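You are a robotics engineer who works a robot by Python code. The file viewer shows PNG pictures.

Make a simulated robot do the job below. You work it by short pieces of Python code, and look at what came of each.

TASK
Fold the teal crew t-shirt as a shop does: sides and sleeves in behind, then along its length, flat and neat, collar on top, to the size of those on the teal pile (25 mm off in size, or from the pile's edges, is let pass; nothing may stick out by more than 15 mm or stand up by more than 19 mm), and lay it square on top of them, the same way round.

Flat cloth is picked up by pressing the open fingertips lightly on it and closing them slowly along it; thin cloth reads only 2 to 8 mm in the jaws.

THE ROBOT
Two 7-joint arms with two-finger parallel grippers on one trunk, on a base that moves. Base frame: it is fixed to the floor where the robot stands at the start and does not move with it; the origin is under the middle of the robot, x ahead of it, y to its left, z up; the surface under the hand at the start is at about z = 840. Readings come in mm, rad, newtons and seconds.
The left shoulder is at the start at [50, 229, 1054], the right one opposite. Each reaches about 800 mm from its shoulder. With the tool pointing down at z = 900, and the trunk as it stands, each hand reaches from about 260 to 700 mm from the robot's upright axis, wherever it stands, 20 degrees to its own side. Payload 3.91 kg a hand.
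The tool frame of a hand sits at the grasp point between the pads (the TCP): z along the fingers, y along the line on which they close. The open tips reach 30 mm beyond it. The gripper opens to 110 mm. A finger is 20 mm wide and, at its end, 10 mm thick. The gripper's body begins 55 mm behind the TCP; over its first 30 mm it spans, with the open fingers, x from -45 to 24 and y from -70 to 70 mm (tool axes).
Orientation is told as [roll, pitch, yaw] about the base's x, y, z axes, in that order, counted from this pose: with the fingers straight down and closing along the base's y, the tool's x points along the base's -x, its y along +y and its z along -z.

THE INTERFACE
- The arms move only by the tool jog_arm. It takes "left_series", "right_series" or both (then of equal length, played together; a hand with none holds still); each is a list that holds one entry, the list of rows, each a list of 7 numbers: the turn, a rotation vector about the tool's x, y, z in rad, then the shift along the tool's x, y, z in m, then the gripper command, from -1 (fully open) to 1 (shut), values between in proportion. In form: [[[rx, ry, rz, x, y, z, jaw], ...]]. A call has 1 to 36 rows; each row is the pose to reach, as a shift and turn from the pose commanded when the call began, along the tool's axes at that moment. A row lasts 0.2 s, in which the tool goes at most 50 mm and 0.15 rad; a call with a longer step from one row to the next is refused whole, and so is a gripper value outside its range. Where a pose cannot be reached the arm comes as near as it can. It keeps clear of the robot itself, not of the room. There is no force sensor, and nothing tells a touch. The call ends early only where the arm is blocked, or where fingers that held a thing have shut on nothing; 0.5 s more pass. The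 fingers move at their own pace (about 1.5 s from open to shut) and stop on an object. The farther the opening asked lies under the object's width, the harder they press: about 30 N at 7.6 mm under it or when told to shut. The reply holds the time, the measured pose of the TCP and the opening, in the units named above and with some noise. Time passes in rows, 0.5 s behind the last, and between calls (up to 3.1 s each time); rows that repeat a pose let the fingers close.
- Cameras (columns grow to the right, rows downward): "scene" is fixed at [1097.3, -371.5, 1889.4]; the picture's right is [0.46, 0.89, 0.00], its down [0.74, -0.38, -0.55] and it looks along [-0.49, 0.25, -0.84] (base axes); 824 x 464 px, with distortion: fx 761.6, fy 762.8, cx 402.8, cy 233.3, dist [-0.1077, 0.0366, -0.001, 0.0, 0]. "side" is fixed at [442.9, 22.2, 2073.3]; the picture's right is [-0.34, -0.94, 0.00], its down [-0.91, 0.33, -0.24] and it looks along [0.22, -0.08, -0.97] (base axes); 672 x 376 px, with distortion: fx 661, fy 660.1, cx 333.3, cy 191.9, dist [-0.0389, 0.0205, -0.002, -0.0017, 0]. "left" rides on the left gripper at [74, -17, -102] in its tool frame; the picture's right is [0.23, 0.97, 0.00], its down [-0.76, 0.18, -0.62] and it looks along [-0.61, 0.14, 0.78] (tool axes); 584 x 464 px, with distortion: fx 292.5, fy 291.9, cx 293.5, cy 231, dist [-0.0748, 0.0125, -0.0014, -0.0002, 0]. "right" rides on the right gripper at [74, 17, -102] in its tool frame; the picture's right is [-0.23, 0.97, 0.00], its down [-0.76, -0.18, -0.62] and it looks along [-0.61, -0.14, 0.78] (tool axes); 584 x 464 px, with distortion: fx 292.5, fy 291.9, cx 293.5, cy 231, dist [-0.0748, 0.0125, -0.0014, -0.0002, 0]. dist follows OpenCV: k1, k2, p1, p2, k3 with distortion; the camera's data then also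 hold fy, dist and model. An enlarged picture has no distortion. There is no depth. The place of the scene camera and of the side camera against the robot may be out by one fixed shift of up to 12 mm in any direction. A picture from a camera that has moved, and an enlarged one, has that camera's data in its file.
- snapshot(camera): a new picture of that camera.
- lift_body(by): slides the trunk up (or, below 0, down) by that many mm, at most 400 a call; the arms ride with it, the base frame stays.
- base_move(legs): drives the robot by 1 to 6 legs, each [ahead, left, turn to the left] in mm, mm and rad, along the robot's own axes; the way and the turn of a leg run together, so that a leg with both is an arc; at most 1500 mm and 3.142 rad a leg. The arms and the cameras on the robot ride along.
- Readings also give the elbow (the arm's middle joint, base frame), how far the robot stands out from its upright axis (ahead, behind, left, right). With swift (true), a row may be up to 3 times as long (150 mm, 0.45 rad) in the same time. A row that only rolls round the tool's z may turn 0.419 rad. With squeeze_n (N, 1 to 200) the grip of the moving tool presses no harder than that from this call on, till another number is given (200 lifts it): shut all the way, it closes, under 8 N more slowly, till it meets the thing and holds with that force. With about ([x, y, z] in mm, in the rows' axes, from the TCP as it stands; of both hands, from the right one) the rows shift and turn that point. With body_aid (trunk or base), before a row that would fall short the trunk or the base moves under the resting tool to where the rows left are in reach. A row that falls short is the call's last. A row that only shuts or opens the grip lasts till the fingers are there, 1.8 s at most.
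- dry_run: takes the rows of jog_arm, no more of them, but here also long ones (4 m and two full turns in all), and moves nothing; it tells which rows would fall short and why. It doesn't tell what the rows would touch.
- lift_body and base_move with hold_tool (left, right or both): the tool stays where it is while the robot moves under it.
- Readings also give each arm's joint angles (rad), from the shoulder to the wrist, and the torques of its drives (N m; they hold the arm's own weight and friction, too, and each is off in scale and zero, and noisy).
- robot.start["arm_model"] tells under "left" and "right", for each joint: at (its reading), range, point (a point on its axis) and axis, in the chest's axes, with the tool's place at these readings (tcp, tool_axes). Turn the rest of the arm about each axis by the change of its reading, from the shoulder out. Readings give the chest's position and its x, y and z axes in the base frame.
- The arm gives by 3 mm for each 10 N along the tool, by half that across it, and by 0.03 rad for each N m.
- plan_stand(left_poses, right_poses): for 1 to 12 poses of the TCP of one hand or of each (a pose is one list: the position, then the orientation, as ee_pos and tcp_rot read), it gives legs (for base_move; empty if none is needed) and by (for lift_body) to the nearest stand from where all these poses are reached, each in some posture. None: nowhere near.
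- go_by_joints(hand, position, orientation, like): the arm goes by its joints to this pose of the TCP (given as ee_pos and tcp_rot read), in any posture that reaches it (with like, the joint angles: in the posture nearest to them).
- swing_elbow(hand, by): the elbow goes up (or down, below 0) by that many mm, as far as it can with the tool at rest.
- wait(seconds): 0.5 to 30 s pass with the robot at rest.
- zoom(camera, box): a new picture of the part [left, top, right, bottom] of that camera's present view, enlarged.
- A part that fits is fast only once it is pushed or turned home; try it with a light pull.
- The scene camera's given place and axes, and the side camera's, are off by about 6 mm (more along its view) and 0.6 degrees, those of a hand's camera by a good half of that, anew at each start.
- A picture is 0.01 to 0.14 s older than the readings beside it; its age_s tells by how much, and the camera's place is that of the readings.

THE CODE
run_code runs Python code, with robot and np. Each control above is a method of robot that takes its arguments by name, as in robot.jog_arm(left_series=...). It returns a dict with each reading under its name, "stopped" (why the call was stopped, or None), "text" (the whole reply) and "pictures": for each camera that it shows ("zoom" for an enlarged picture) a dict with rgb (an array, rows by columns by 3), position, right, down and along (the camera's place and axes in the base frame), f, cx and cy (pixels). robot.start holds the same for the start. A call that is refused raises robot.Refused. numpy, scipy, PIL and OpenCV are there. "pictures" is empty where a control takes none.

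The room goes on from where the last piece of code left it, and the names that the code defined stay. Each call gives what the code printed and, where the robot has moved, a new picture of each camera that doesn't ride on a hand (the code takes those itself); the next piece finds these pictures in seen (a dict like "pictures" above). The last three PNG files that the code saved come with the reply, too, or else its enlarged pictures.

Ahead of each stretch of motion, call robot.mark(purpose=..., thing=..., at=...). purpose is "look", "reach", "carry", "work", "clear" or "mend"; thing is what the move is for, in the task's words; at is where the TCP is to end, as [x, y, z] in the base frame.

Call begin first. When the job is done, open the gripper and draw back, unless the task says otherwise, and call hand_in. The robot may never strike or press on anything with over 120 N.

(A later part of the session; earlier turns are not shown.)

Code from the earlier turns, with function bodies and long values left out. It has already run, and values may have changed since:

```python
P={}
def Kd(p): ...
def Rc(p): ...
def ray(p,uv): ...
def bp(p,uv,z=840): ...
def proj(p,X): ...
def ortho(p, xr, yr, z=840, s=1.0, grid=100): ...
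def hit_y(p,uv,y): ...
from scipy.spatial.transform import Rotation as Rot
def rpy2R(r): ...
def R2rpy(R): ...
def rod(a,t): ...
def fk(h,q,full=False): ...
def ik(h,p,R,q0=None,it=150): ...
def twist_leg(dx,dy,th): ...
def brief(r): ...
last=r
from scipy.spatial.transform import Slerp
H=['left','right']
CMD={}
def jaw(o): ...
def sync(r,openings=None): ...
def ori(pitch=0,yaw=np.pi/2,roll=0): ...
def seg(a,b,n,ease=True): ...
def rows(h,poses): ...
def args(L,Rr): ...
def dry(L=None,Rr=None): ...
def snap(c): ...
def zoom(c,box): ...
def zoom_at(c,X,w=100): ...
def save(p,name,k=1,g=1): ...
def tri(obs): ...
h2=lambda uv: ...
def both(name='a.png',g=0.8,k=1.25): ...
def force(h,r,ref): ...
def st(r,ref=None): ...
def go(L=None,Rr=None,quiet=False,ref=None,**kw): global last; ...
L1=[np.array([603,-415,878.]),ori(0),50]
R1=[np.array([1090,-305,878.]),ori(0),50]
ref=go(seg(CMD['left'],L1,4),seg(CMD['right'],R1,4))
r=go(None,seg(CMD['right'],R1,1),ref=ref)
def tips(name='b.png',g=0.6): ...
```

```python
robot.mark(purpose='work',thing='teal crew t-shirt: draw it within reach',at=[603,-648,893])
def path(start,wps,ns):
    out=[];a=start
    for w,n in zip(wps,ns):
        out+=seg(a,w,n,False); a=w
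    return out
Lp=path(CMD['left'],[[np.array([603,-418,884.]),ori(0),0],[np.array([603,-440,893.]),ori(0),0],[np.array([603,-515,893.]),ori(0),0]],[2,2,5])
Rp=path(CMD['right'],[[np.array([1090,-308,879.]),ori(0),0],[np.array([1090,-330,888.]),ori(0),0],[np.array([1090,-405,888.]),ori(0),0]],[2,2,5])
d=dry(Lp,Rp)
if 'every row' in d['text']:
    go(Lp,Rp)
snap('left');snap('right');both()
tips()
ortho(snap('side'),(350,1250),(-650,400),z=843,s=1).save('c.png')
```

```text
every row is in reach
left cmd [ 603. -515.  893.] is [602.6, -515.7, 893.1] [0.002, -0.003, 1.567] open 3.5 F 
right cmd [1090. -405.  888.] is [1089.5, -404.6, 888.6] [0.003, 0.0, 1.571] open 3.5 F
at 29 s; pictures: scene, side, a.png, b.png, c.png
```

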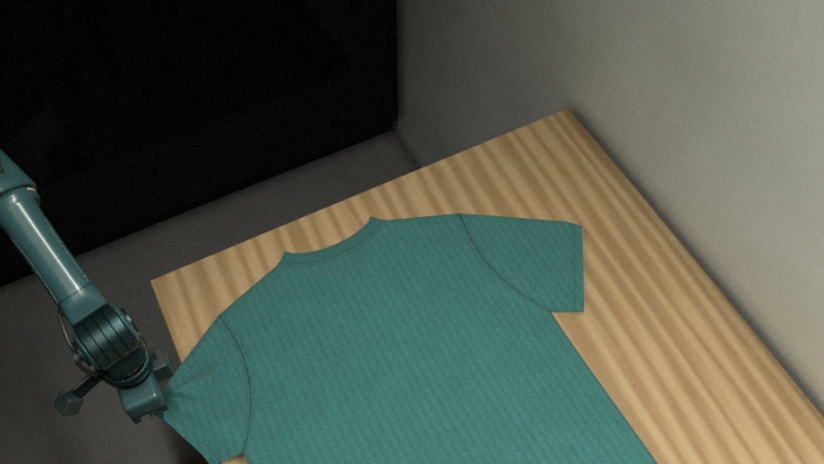

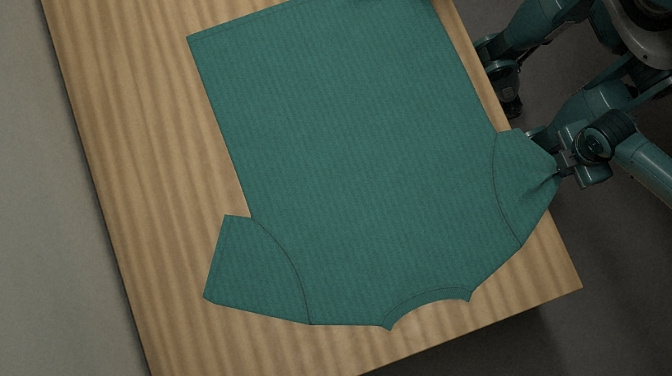

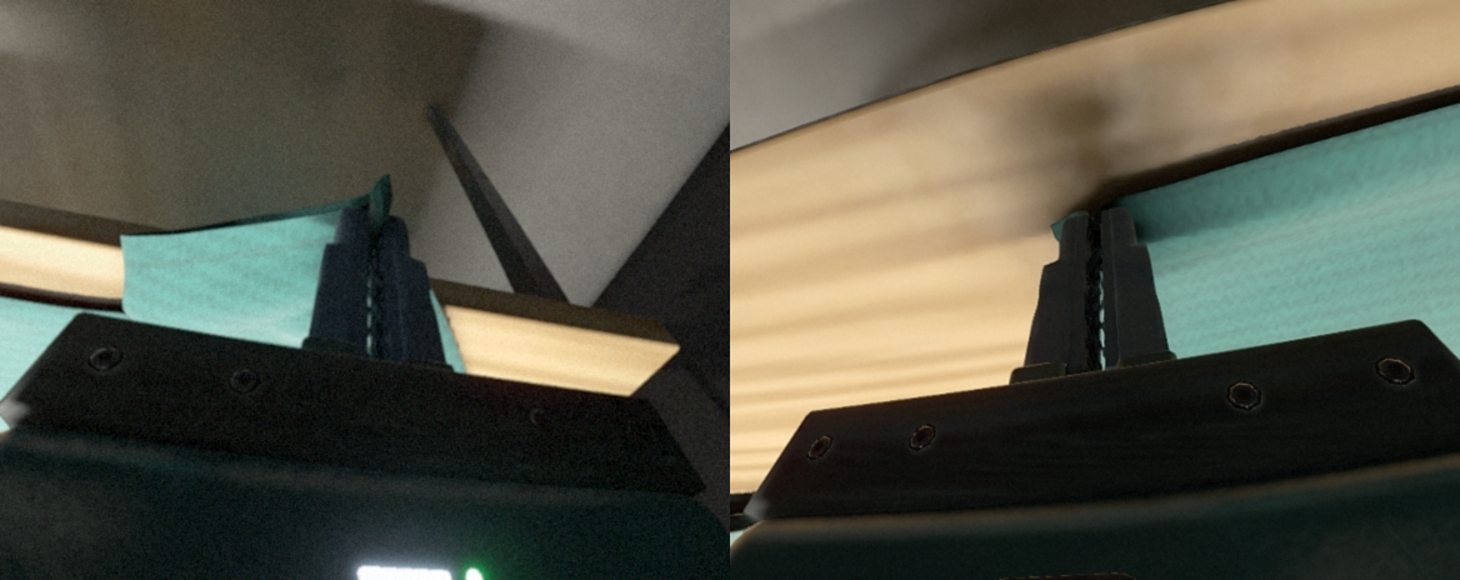

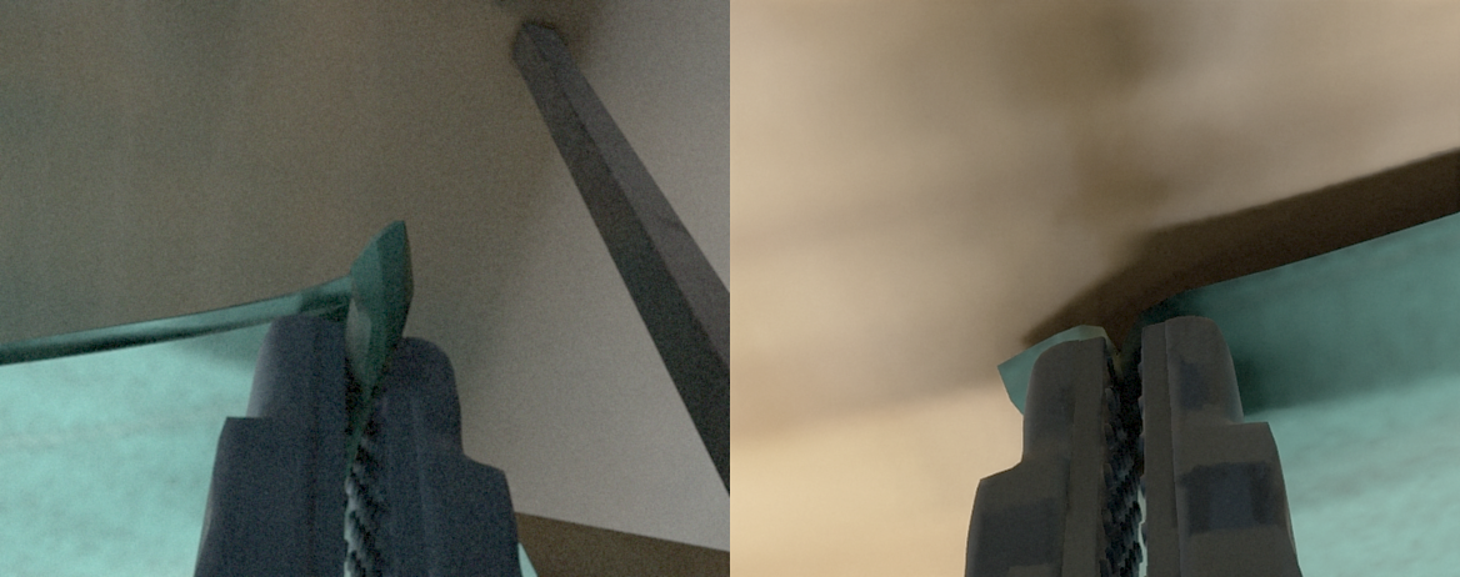

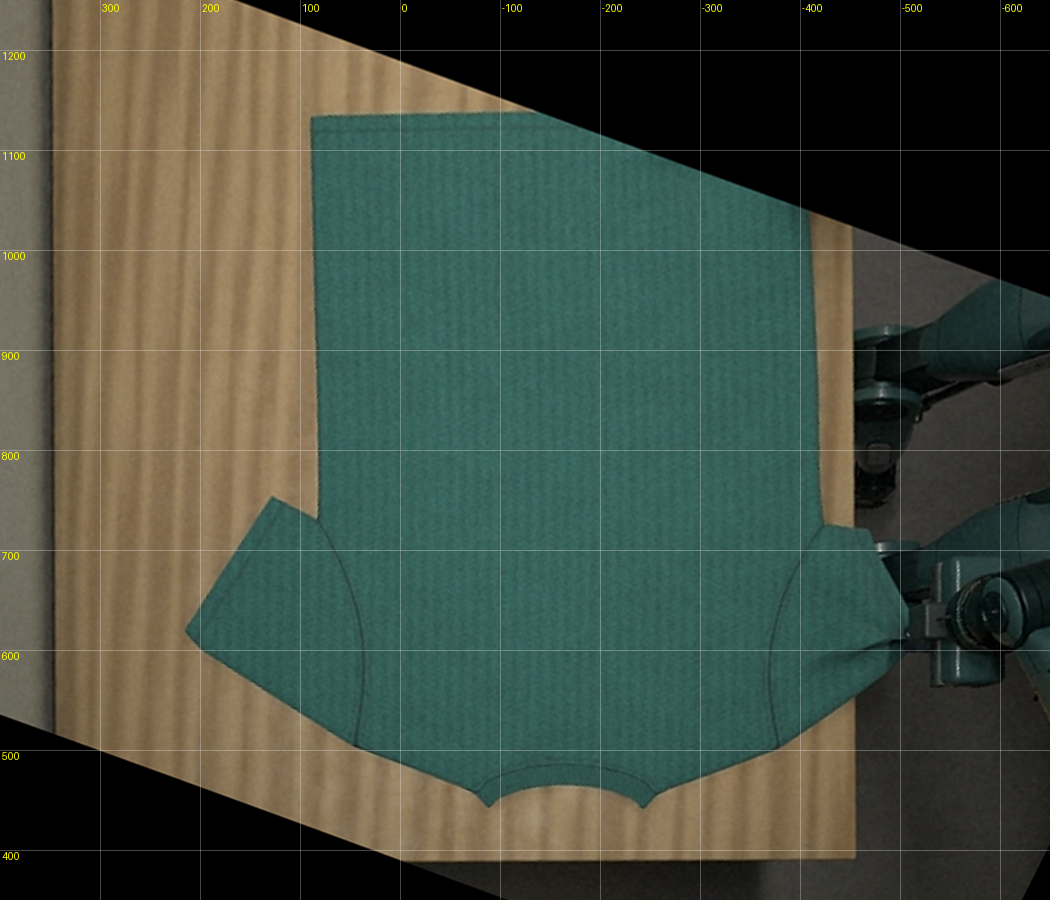

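```python
za=zoom('side',[150,0,470,180]); save(za,'a.png',2,0.7)
ortho(za,(700,1200),(-450,150),z=843,s=2).save('b.png')
ortho(snap('scene'),(350,1250),(-650,400),z=843,s=1).save('c.png')
```

```text
at 29 s; pictures: a.png, b.png, c.png
```

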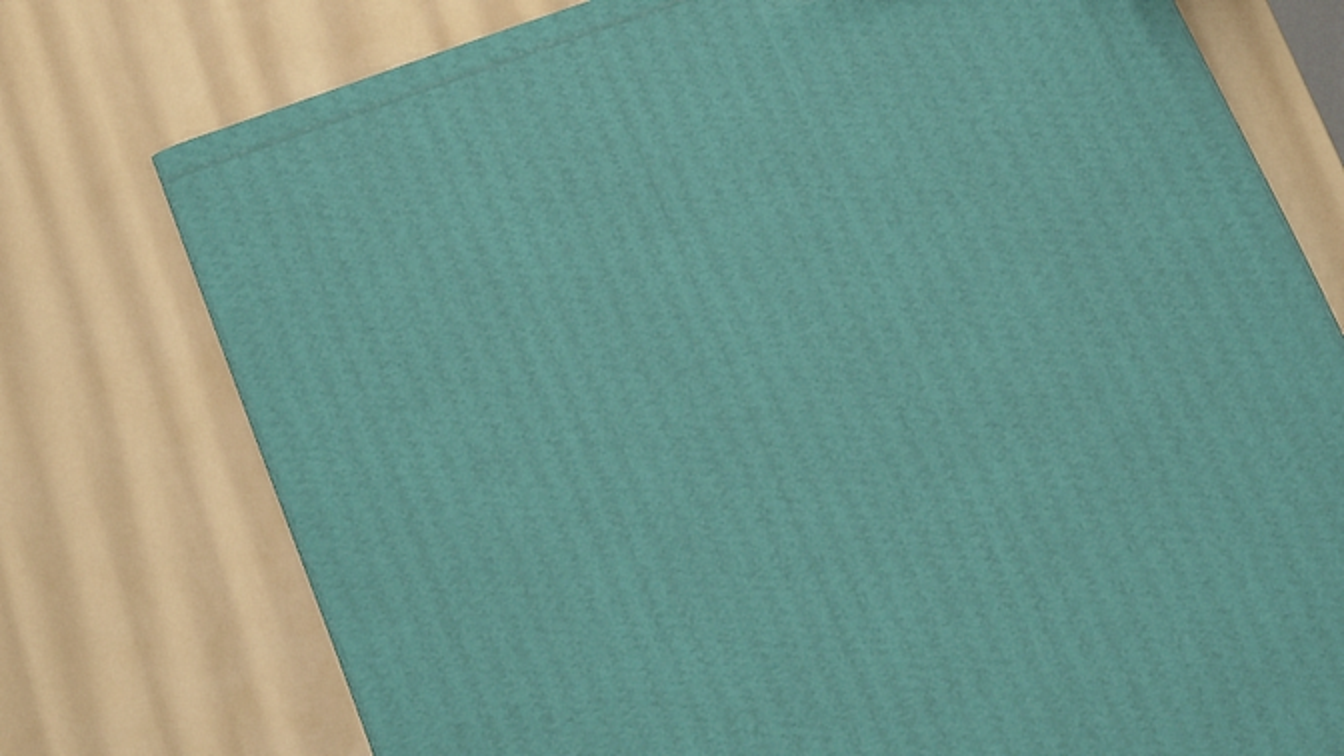

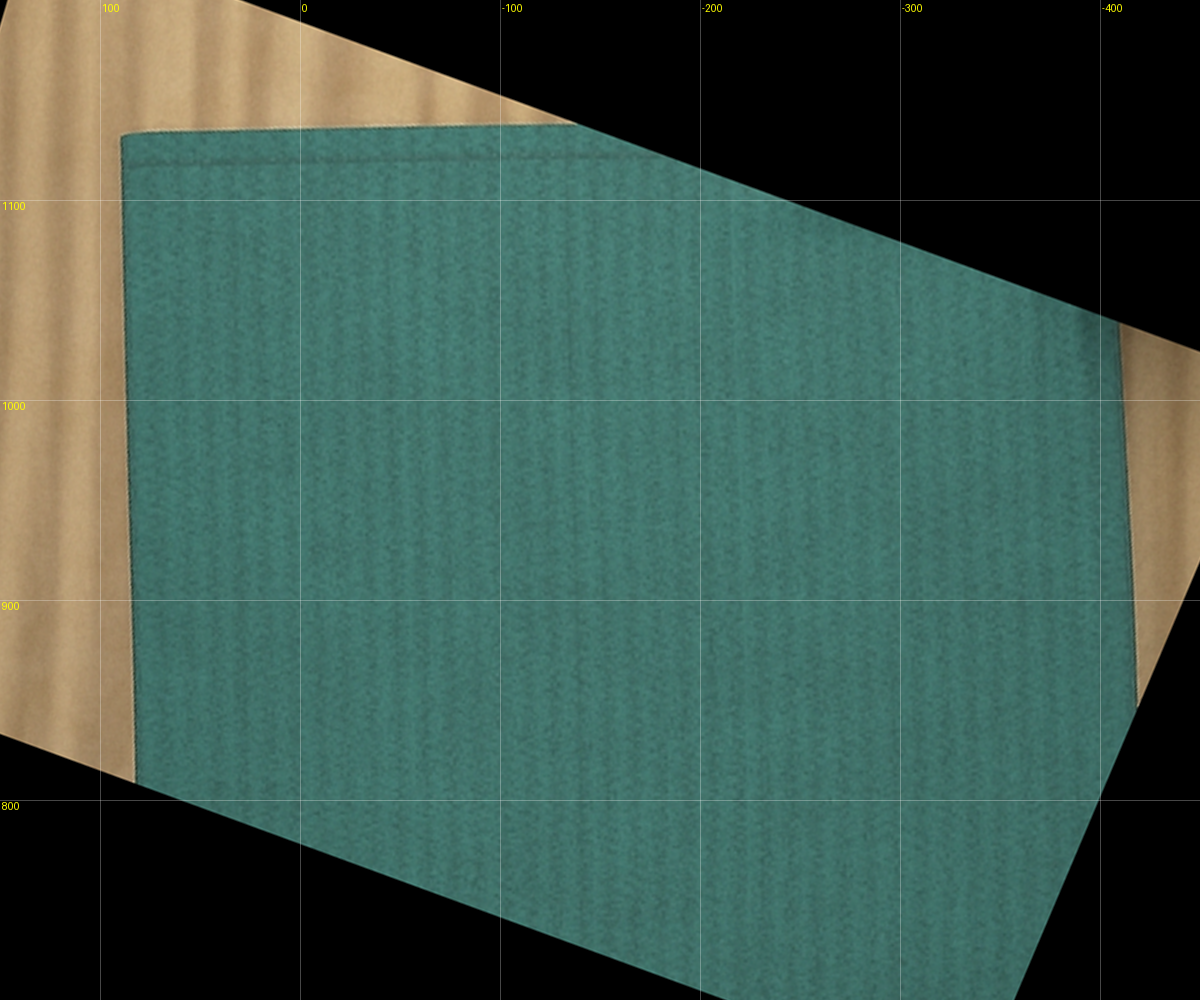

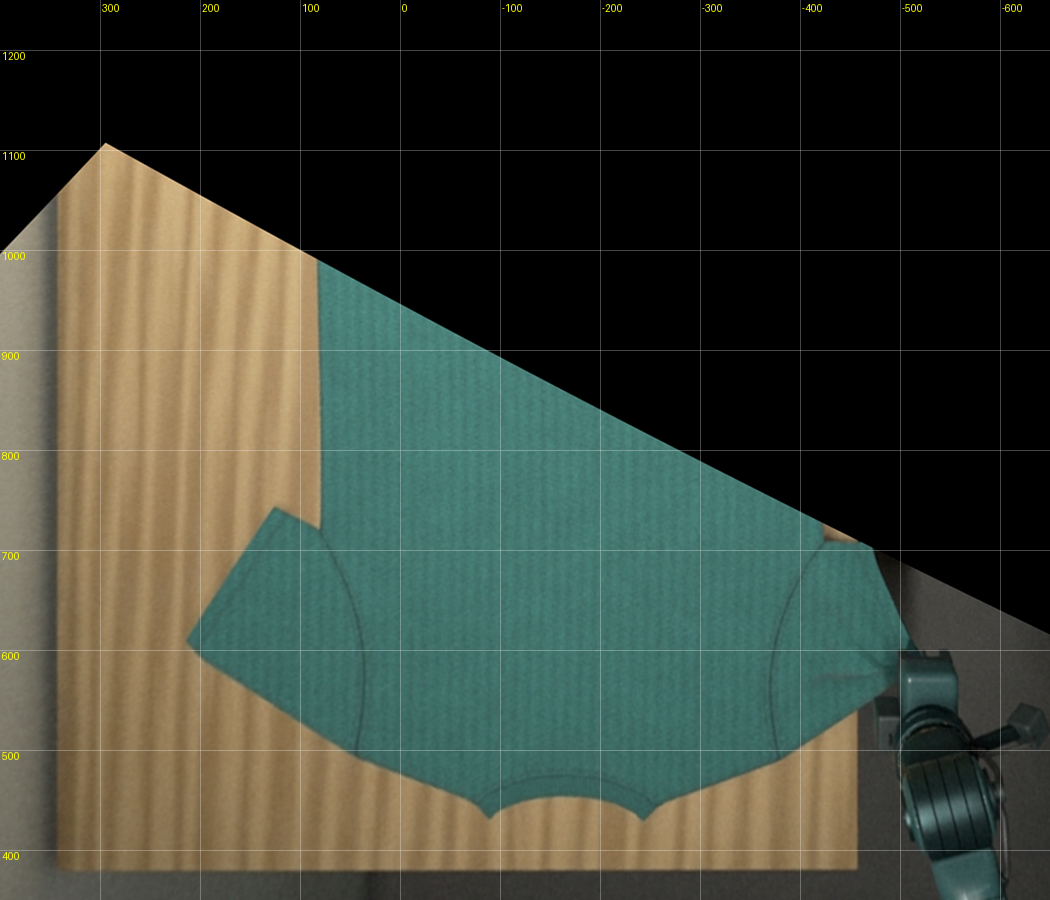

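```python
def base(legs,**kw):
    global last
    r=robot.base_move(legs=legs,**kw); last=r; sync(r); st(r)
    print('base',r['robot x, y, heading'],r['chest position'],r['stopped'],{k:r[k] for k in r if k not in robot.start and 'allow' not in k})
    return r
base([[-125,0,0]])
snap('left');snap('right');both()
ortho(snap('side'),(350,1250),(-750,300),z=843,s=1).save('c.png')
```

```text
left cmd [ 600.4 -640.6  893.1] is [600.4, -640.6, 893.1] [0.002, -0.002, 1.569] open 3.5 F 
right cmd [1087.  -529.   888.4] is [1087.0, -529.0, 888.4] [-0.001, -0.002, 1.574] open 3.5 F 
base [861.7, -882.1, 1.559] [860.8, -880.6, 1224.1] None {}
at 31 s; pictures: scene, side, a.png, c.png
```

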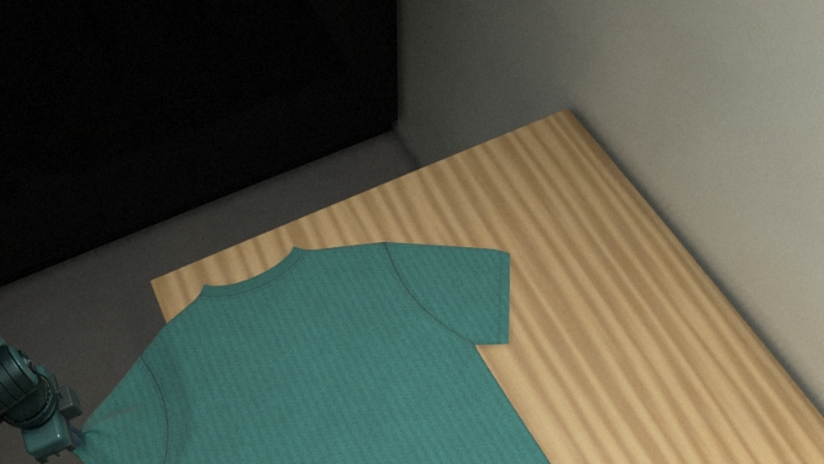

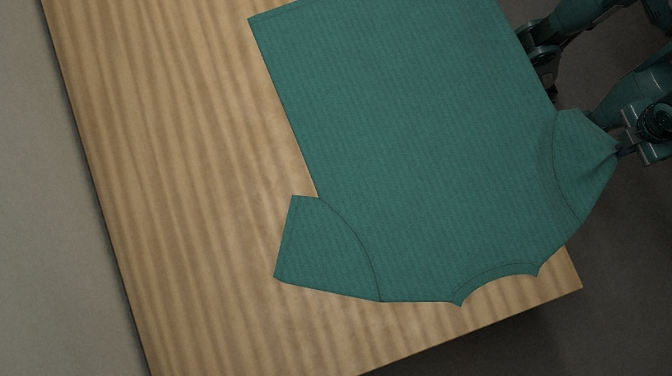

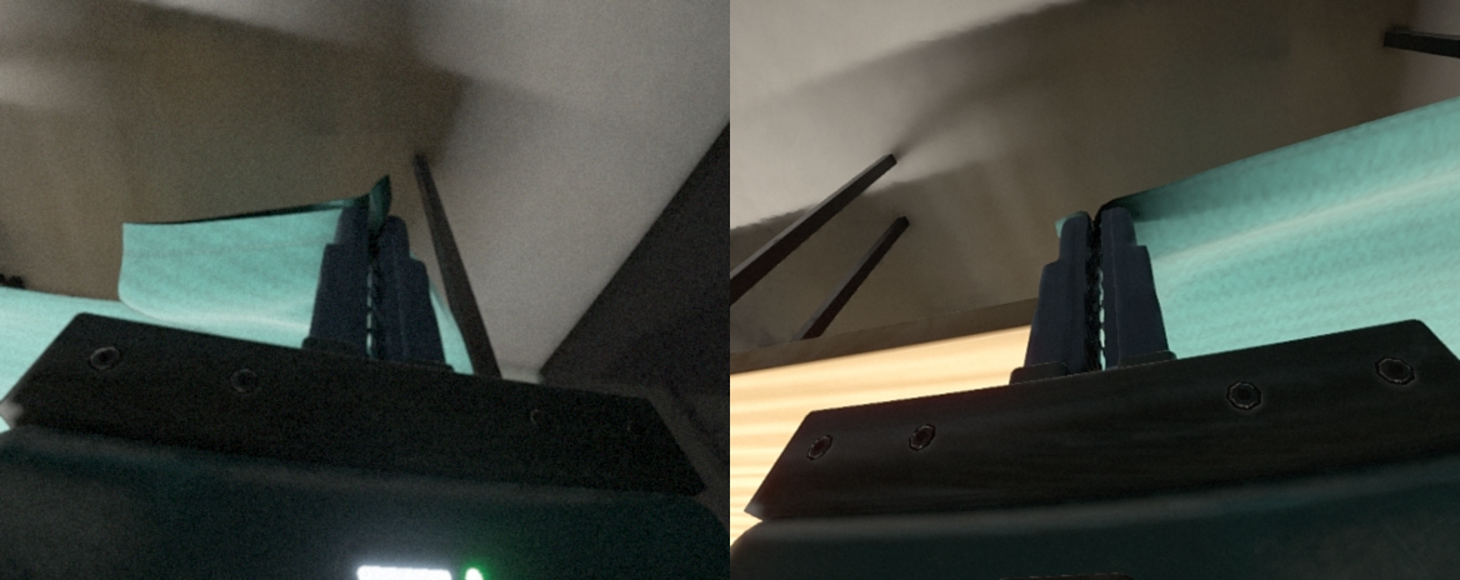

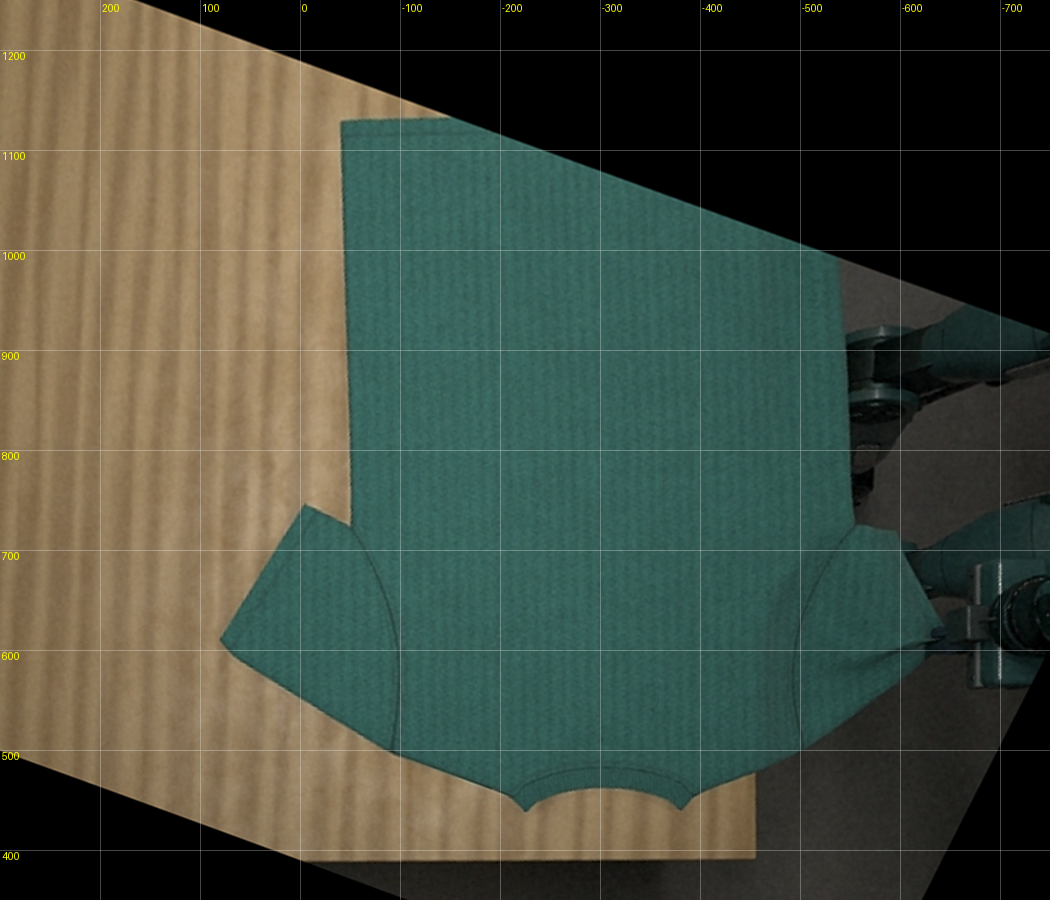

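```python
def corner_pose(x,y,z,p,side=-1,o=0,yaw=np.pi/2):
    R=ori(p,yaw); return [np.array([x,y,z],float)-30*R[:,2]-side*10*R[:,0],R,o]
def arc(x0,x1,yc,r0,r1,t0,t1,p0,p1,z0,n,sgn=1,side=-1):
    out=[]
    for s in np.arange(1,n+1)/n:
        s=0.5*s+0.5*(3*s*s-2*s**3)
        t=t0+(t1-t0)*s; r=r0+(r1-r0)*s
        out.append(corner_pose(x0+(x1-x0)*s,yc-sgn*r*np.cos(t),z0+r*np.sin(t),p0+(p1-p0)*s,side))
    return out
Lp=arc(600.4,617,-461,170.5,176,np.arctan2(17,169.6),np.radians(112),0,0.55,846,14)
Rp=arc(1087,1082,-448,73,78,np.arctan2(16.5,71),np.radians(112),0,0.55,842,14)
print(Lp[0][0],Rp[0][0],Lp[-1][0],Rp[-1][0])
d=dry(Lp,Rp)
if 'every row' in d['text']:
    robot.mark(purpose='work',thing='teal crew t-shirt: fold near side and sleeve in',at=[617,-268,880])
    go(Lp,Rp)
snap('left');snap('right');both()
ortho(snap('side'),(350,1250),(-750,300),z=843,s=1).save('c.png')
```

```text
[ 601.1138484  -638.27594018  906.73902253] [1086.78498542 -527.17658277  894.0451927 ] [ 617.         -387.91386791 1039.98696635] [1082.         -411.62531407  945.12294861]
every row is in reach
left cmd [ 617.  -387.9 1040. ] is [617.2, -387.8, 1039.3] [-0.002, 0.548, 1.574] open 3.5 F 
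right cmd [1082.  -411.6  945.1] is [1081.5, -411.9, 945.5] [0.0, 0.555, 1.567] open 3.5 F
at 35 s; pictures: scene, side, a.png, c.png
```

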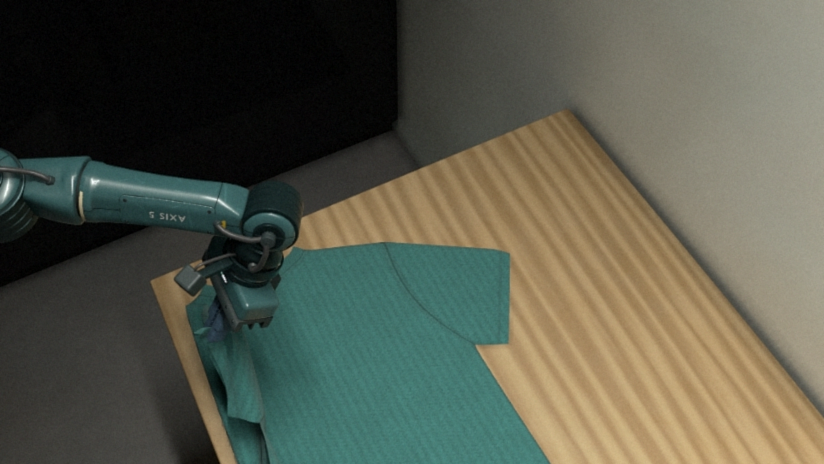

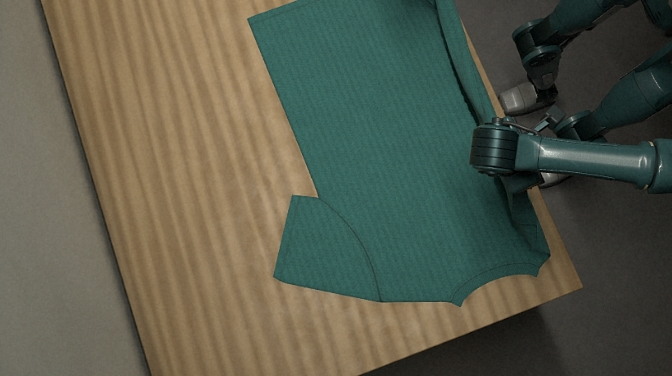

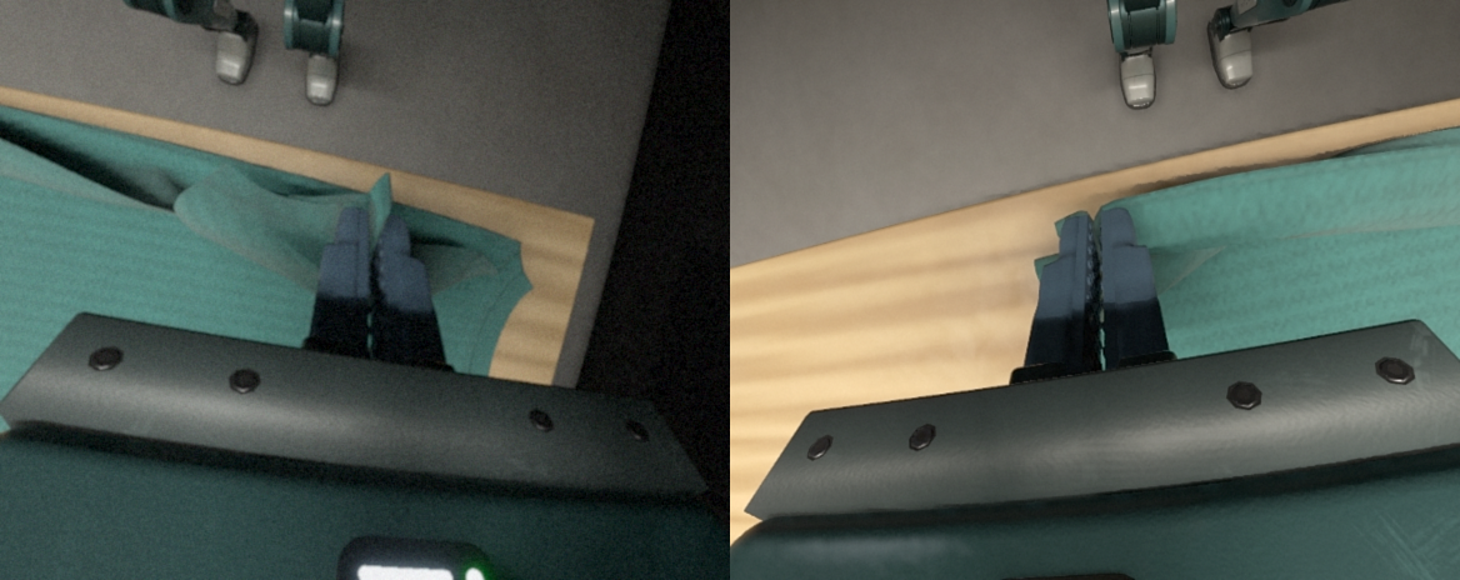

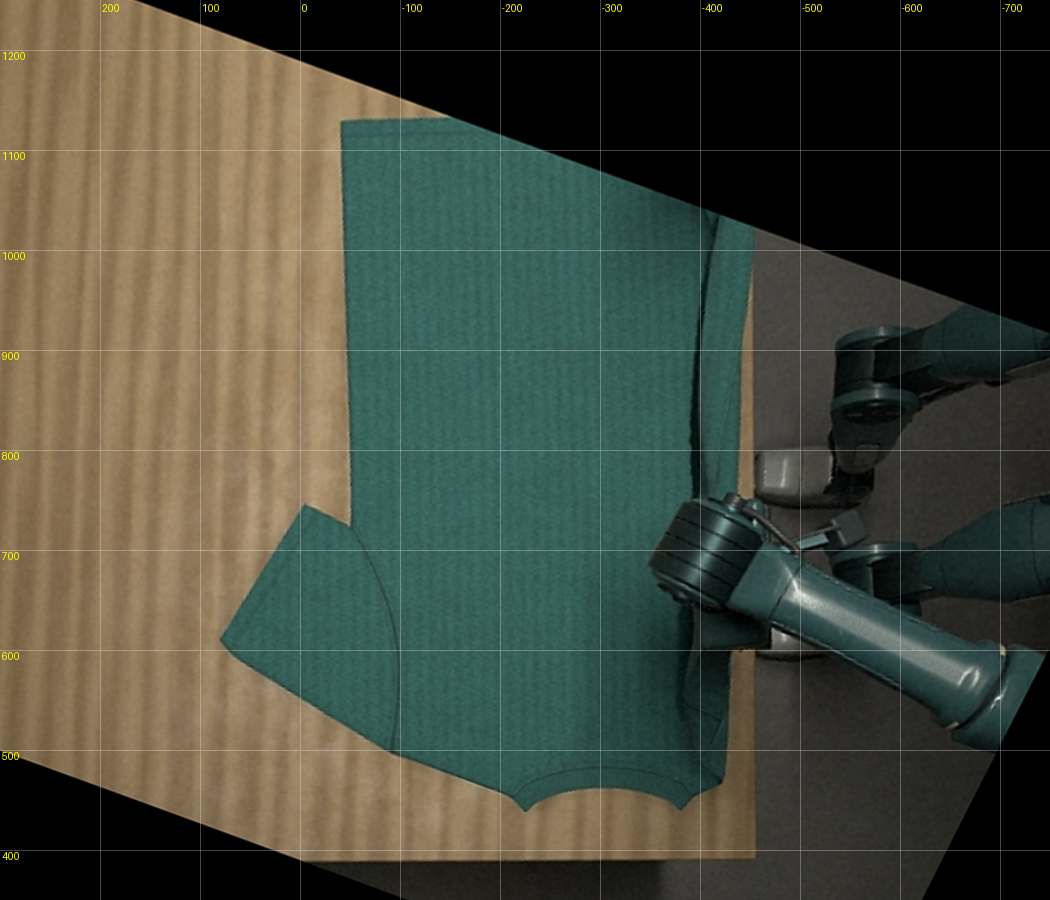

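```python
base([[235,0,0]],hold_tool='both')
print(last['left_joint angles'],last['right_joint angles'])
save(zoom('scene',[130,250,410,464]),'a.png',1.6,0.6)
snap('left');snap('right');both('b.png')
ortho(snap('side'),(350,1250),(-750,300),z=843,s=1).save('c.png')
```

```text
left cmd [ 618.4 -386.2 1039.6] is [618.4, -386.2, 1039.6] [-0.002, 0.553, 1.571] open 3.5 F 
right cmd [1083.1 -410.9  944.4] is [1083.1, -410.9, 944.4] [0.002, 0.553, 1.566] open 3.5 F 
base [863.0, -645.5, 1.557] [864.0, -644.2, 1223.2] None {}
[1.794, 1.134, -1.906, 2.225, -1.087, 1.674, -2.066] [1.665, 0.955, -2.124, 2.211, -1.283, 1.363, -2.026]
at 41 s; pictures: scene, side, a.png, b.png, c.png
```

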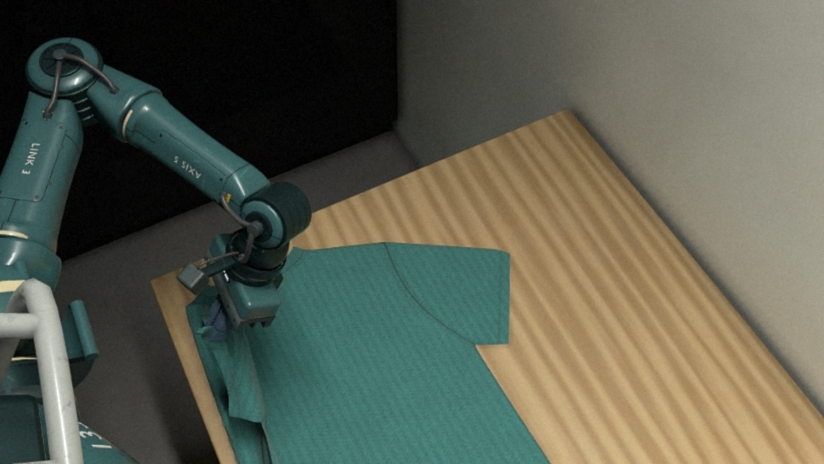

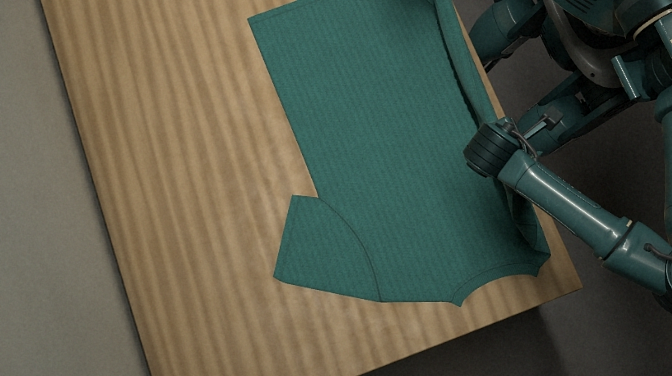

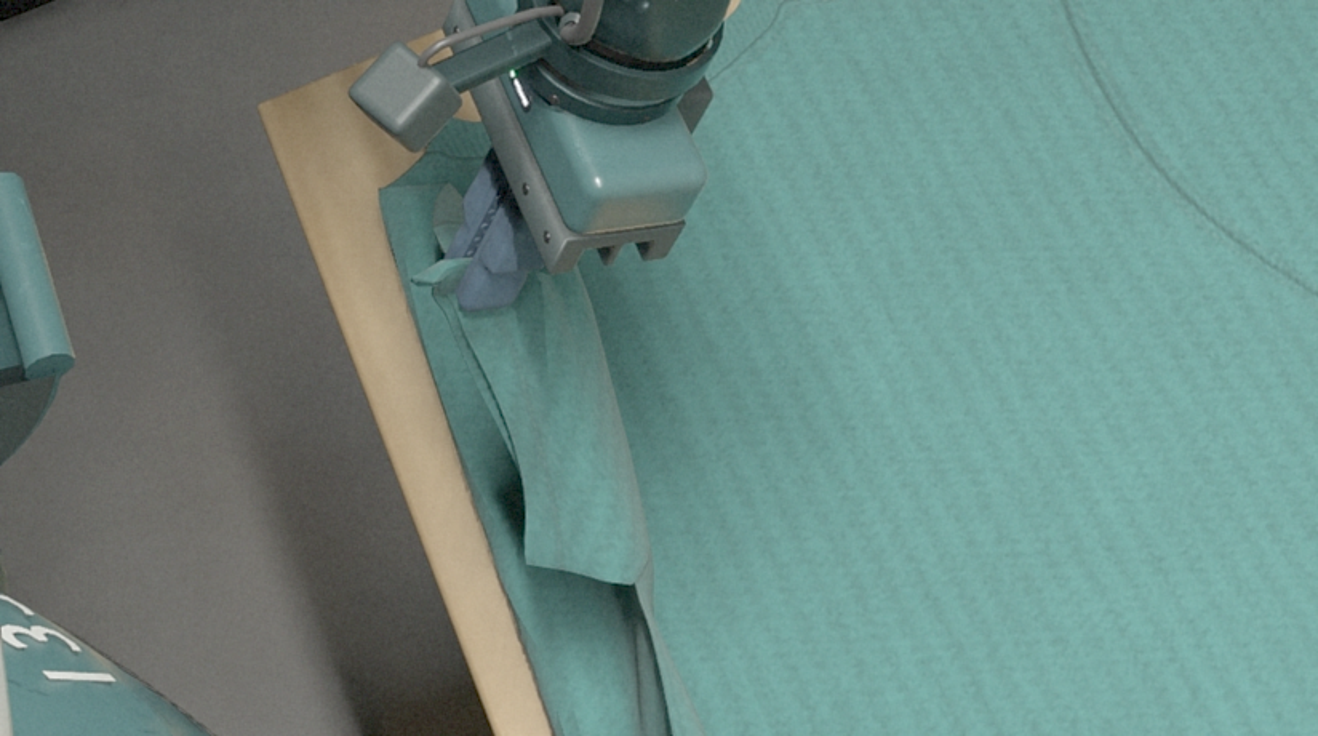

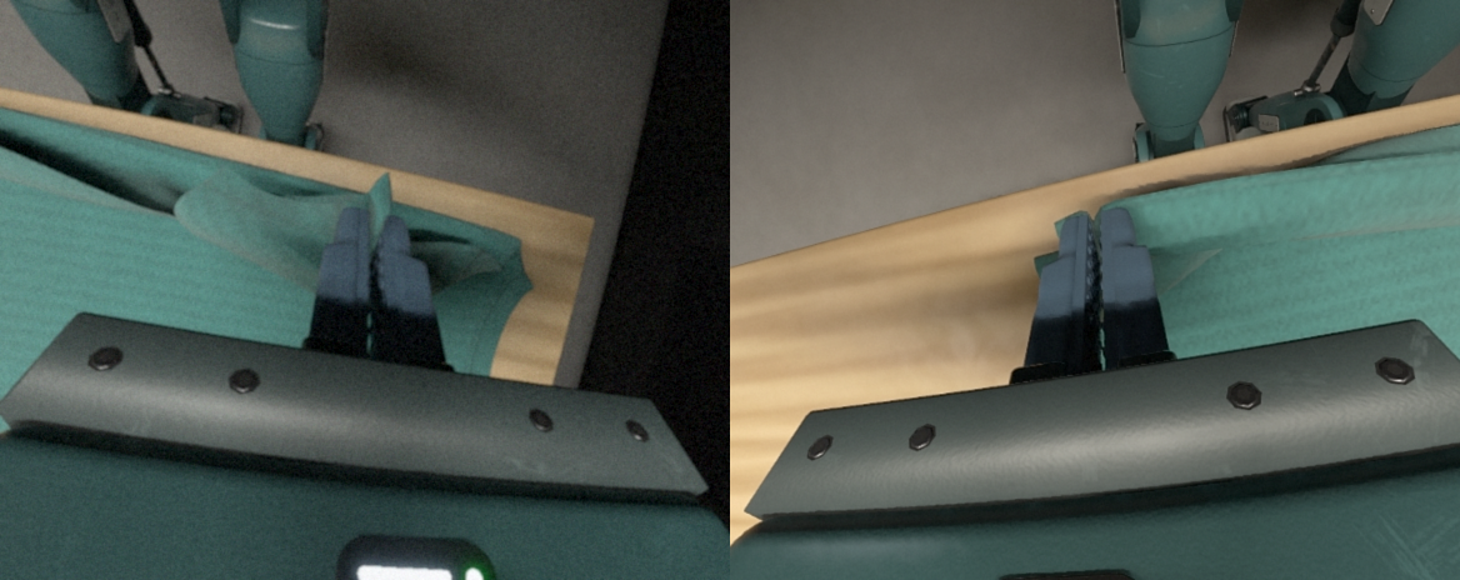

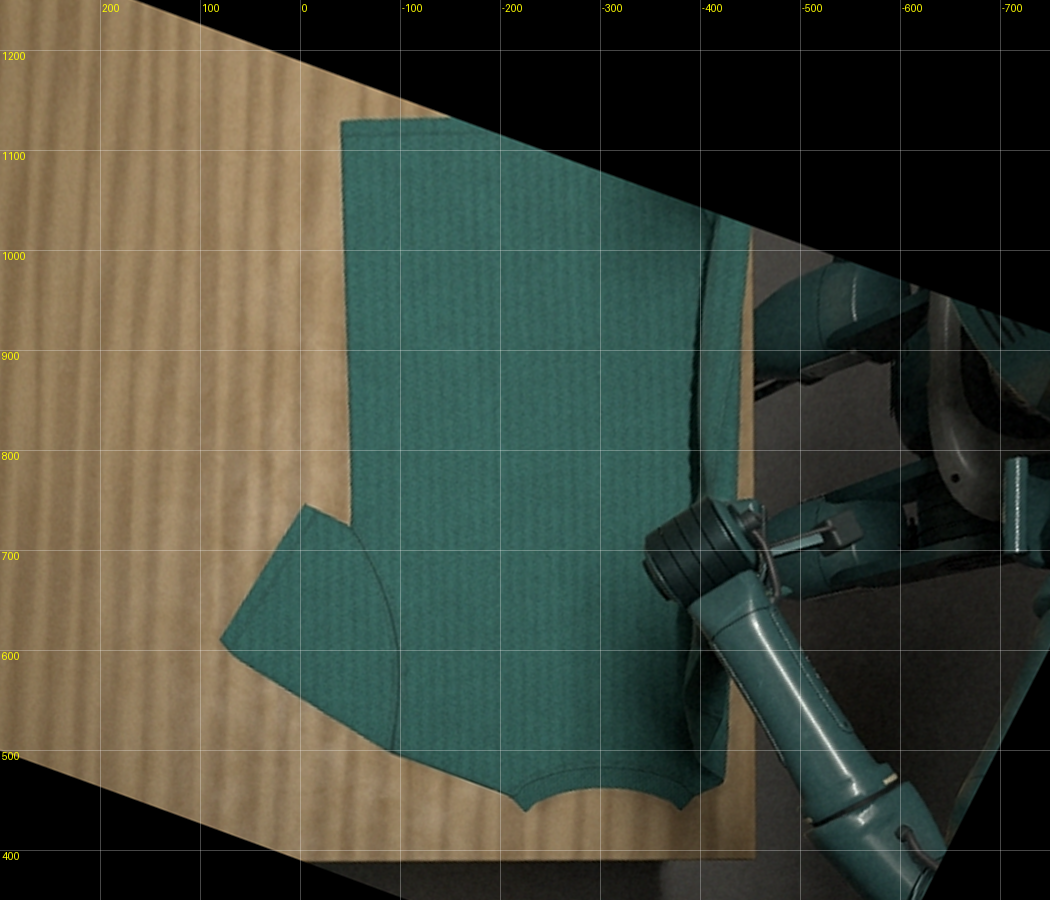

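```python
OFF={'side':np.array([-7.,-14,0]),'scene':np.array([4.,-12,0])}
def fix(p,c):
    q=dict(p); q['position']=np.array(p['position'])+OFF[c]; return q
zs=fix(zoom('scene',[130,250,410,464]),'scene')
print(tri([(zs,np.array([380,189])/1.6),(P['left'],np.array([520,238])/1.25)]))
print('collar tip',tri([(fix(P['side'],'side'),(537,276)),(P['left'],np.array([532,290])/1.25)]))
print('table corner',tri([(zs,np.array([259,105])/1.6),(P['left'],np.array([594,219])/1.25)]))
print('sleeve corner',tri([(zs,np.array([527,565])/1.6),(P['left'],np.array([221,166])/1.25)]))
ortho(P['left'],(380,1150),(-520,-200),z=845,s=1.4,grid=50).save('a.png')
ortho(P['right'],(380,1200),(-520,-200),z=845,s=1.4,grid=50).save('b.png')
save(zoom('side',[380,0,600,300]),'c.png',2,0.6)
```

```text
(array([ 470.5, -430.7,  868.5]), [0.8, 0.8])
collar tip (array([ 434.6, -391. ,  851.7]), [2.7, 2.7])
table corner (array([ 392.1, -466.4,  853. ]), [1.3, 1.3])
sleeve corner (array([ 699.4, -427.4,  945.1]), [0.9, 0.9])
at 41 s; pictures: a.png, b.png, c.png
```

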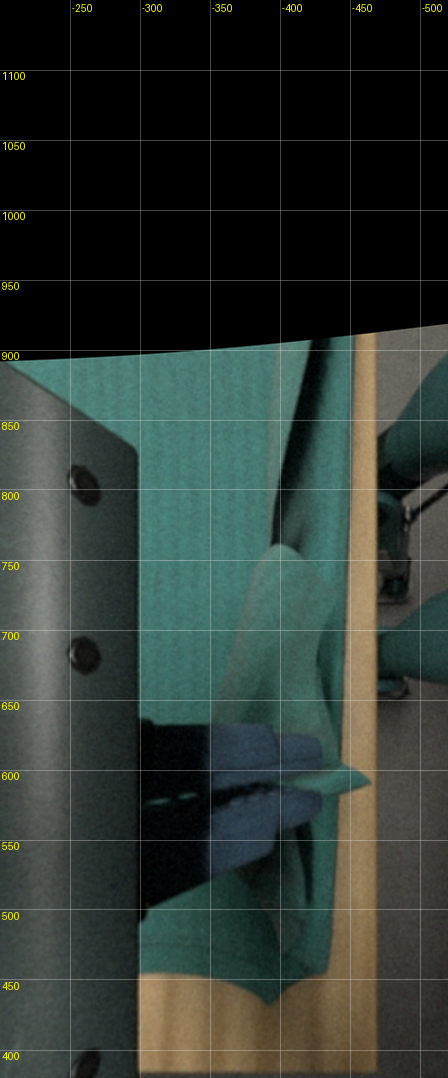

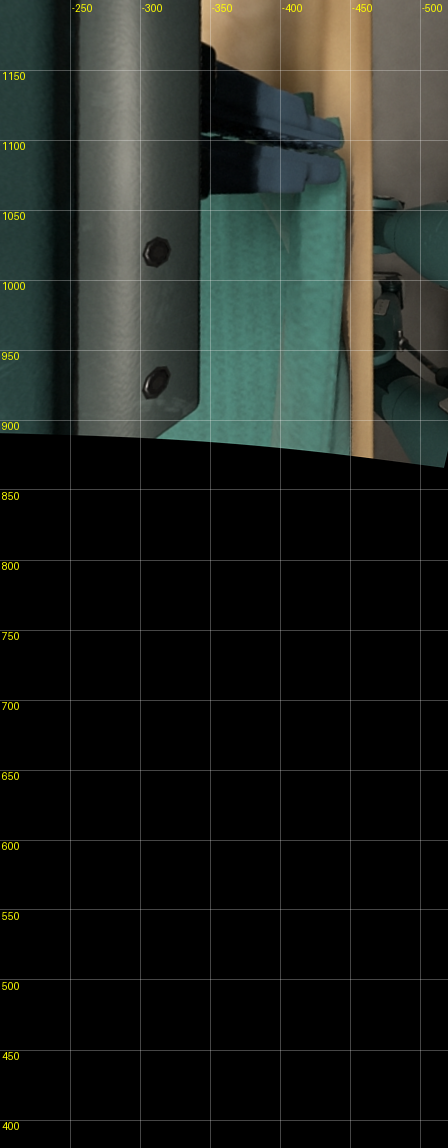

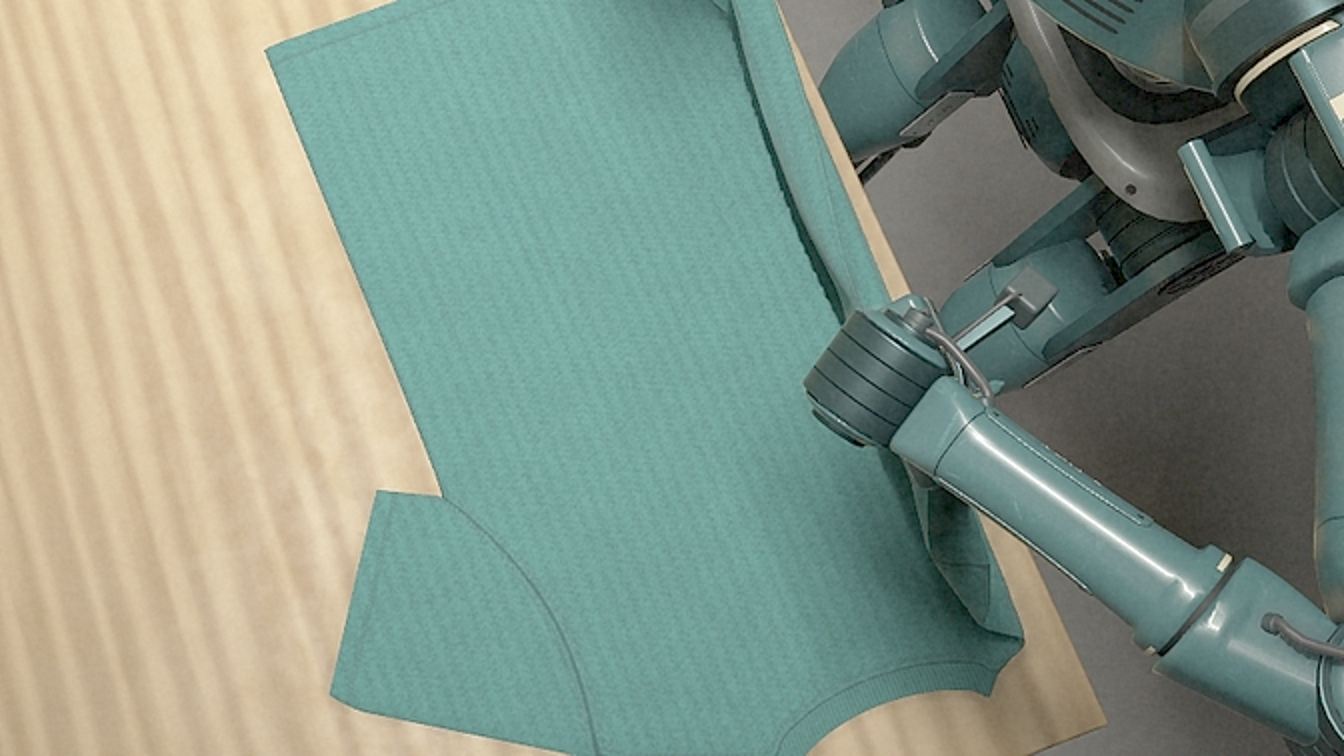

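```python
def spline(start,wps,n):
    # smooth path through waypoints, n rows, eased
    from scipy.interpolate import PchipInterpolator
    W=[start]+wps; X=np.array([w[0] for w in W],float)
    d=np.r_[0,np.cumsum(np.linalg.norm(np.diff(X,axis=0),axis=1)+1e-3)]; d/=d[-1]
    return timed(start,wps,d[1:]*n,True)
def timed(start,wps,ts,ease=False):
    from scipy.interpolate import PchipInterpolator
    W=[start]+wps; T=np.r_[0,ts]; n=int(round(T[-1])); T[-1]=n
    f=PchipInterpolator(T,np.array([w[0] for w in W],float)); sl=Slerp(T,Rot.from_matrix([w[1] for w in W]))
    s=np.arange(1,n+1)/n
    if ease: s=0.5*s+0.5*(3*s*s-2*s**3)
    return [[f(t),sl(min(t,n)).as_matrix(),float(np.interp(t,T,[w[2] for w in W]))] for t in s*n]
Lp=timed(CMD['left'],[corner_pose(617,-420,846+140,0.65),corner_pose(617,-380,846+100,0.8),corner_pose(617,-300,846+20,0.88)],[3,7,13])
Rp=timed(CMD['right'],[corner_pose(1084,-429,842+61,0.65),corner_pose(1084,-414,842+46,0.8),corner_pose(1084,-384,842+16,0.88)],[3,7,13])
d=dry(Lp,Rp)
if 'every row' in d['text']: go(Lp,Rp)
snap('left');snap('right');both('a.png')
save(zoom('scene',[130,250,410,464]),'b.png',1.6,0.6)
def top(name='c.png',xr=(350,1250),yr=(-550,150),s=1.2,z=845): ortho(fix(snap('side'),'side'),xr,yr,z=z,s=s,grid=50).save(name)
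top()
```

```text
every row is in reach
left cmd [ 617.  -283.2  892.8] is [616.9, -283.2, 892.6] [0.0, 0.879, 1.569] open 3.5 F 
right cmd [1084.  -367.2  884.8] is [1083.5, -367.2, 884.7] [-0.003, 0.878, 1.569] open 3.5 F
at 44 s; pictures: scene, side, a.png, b.png, c.png
```

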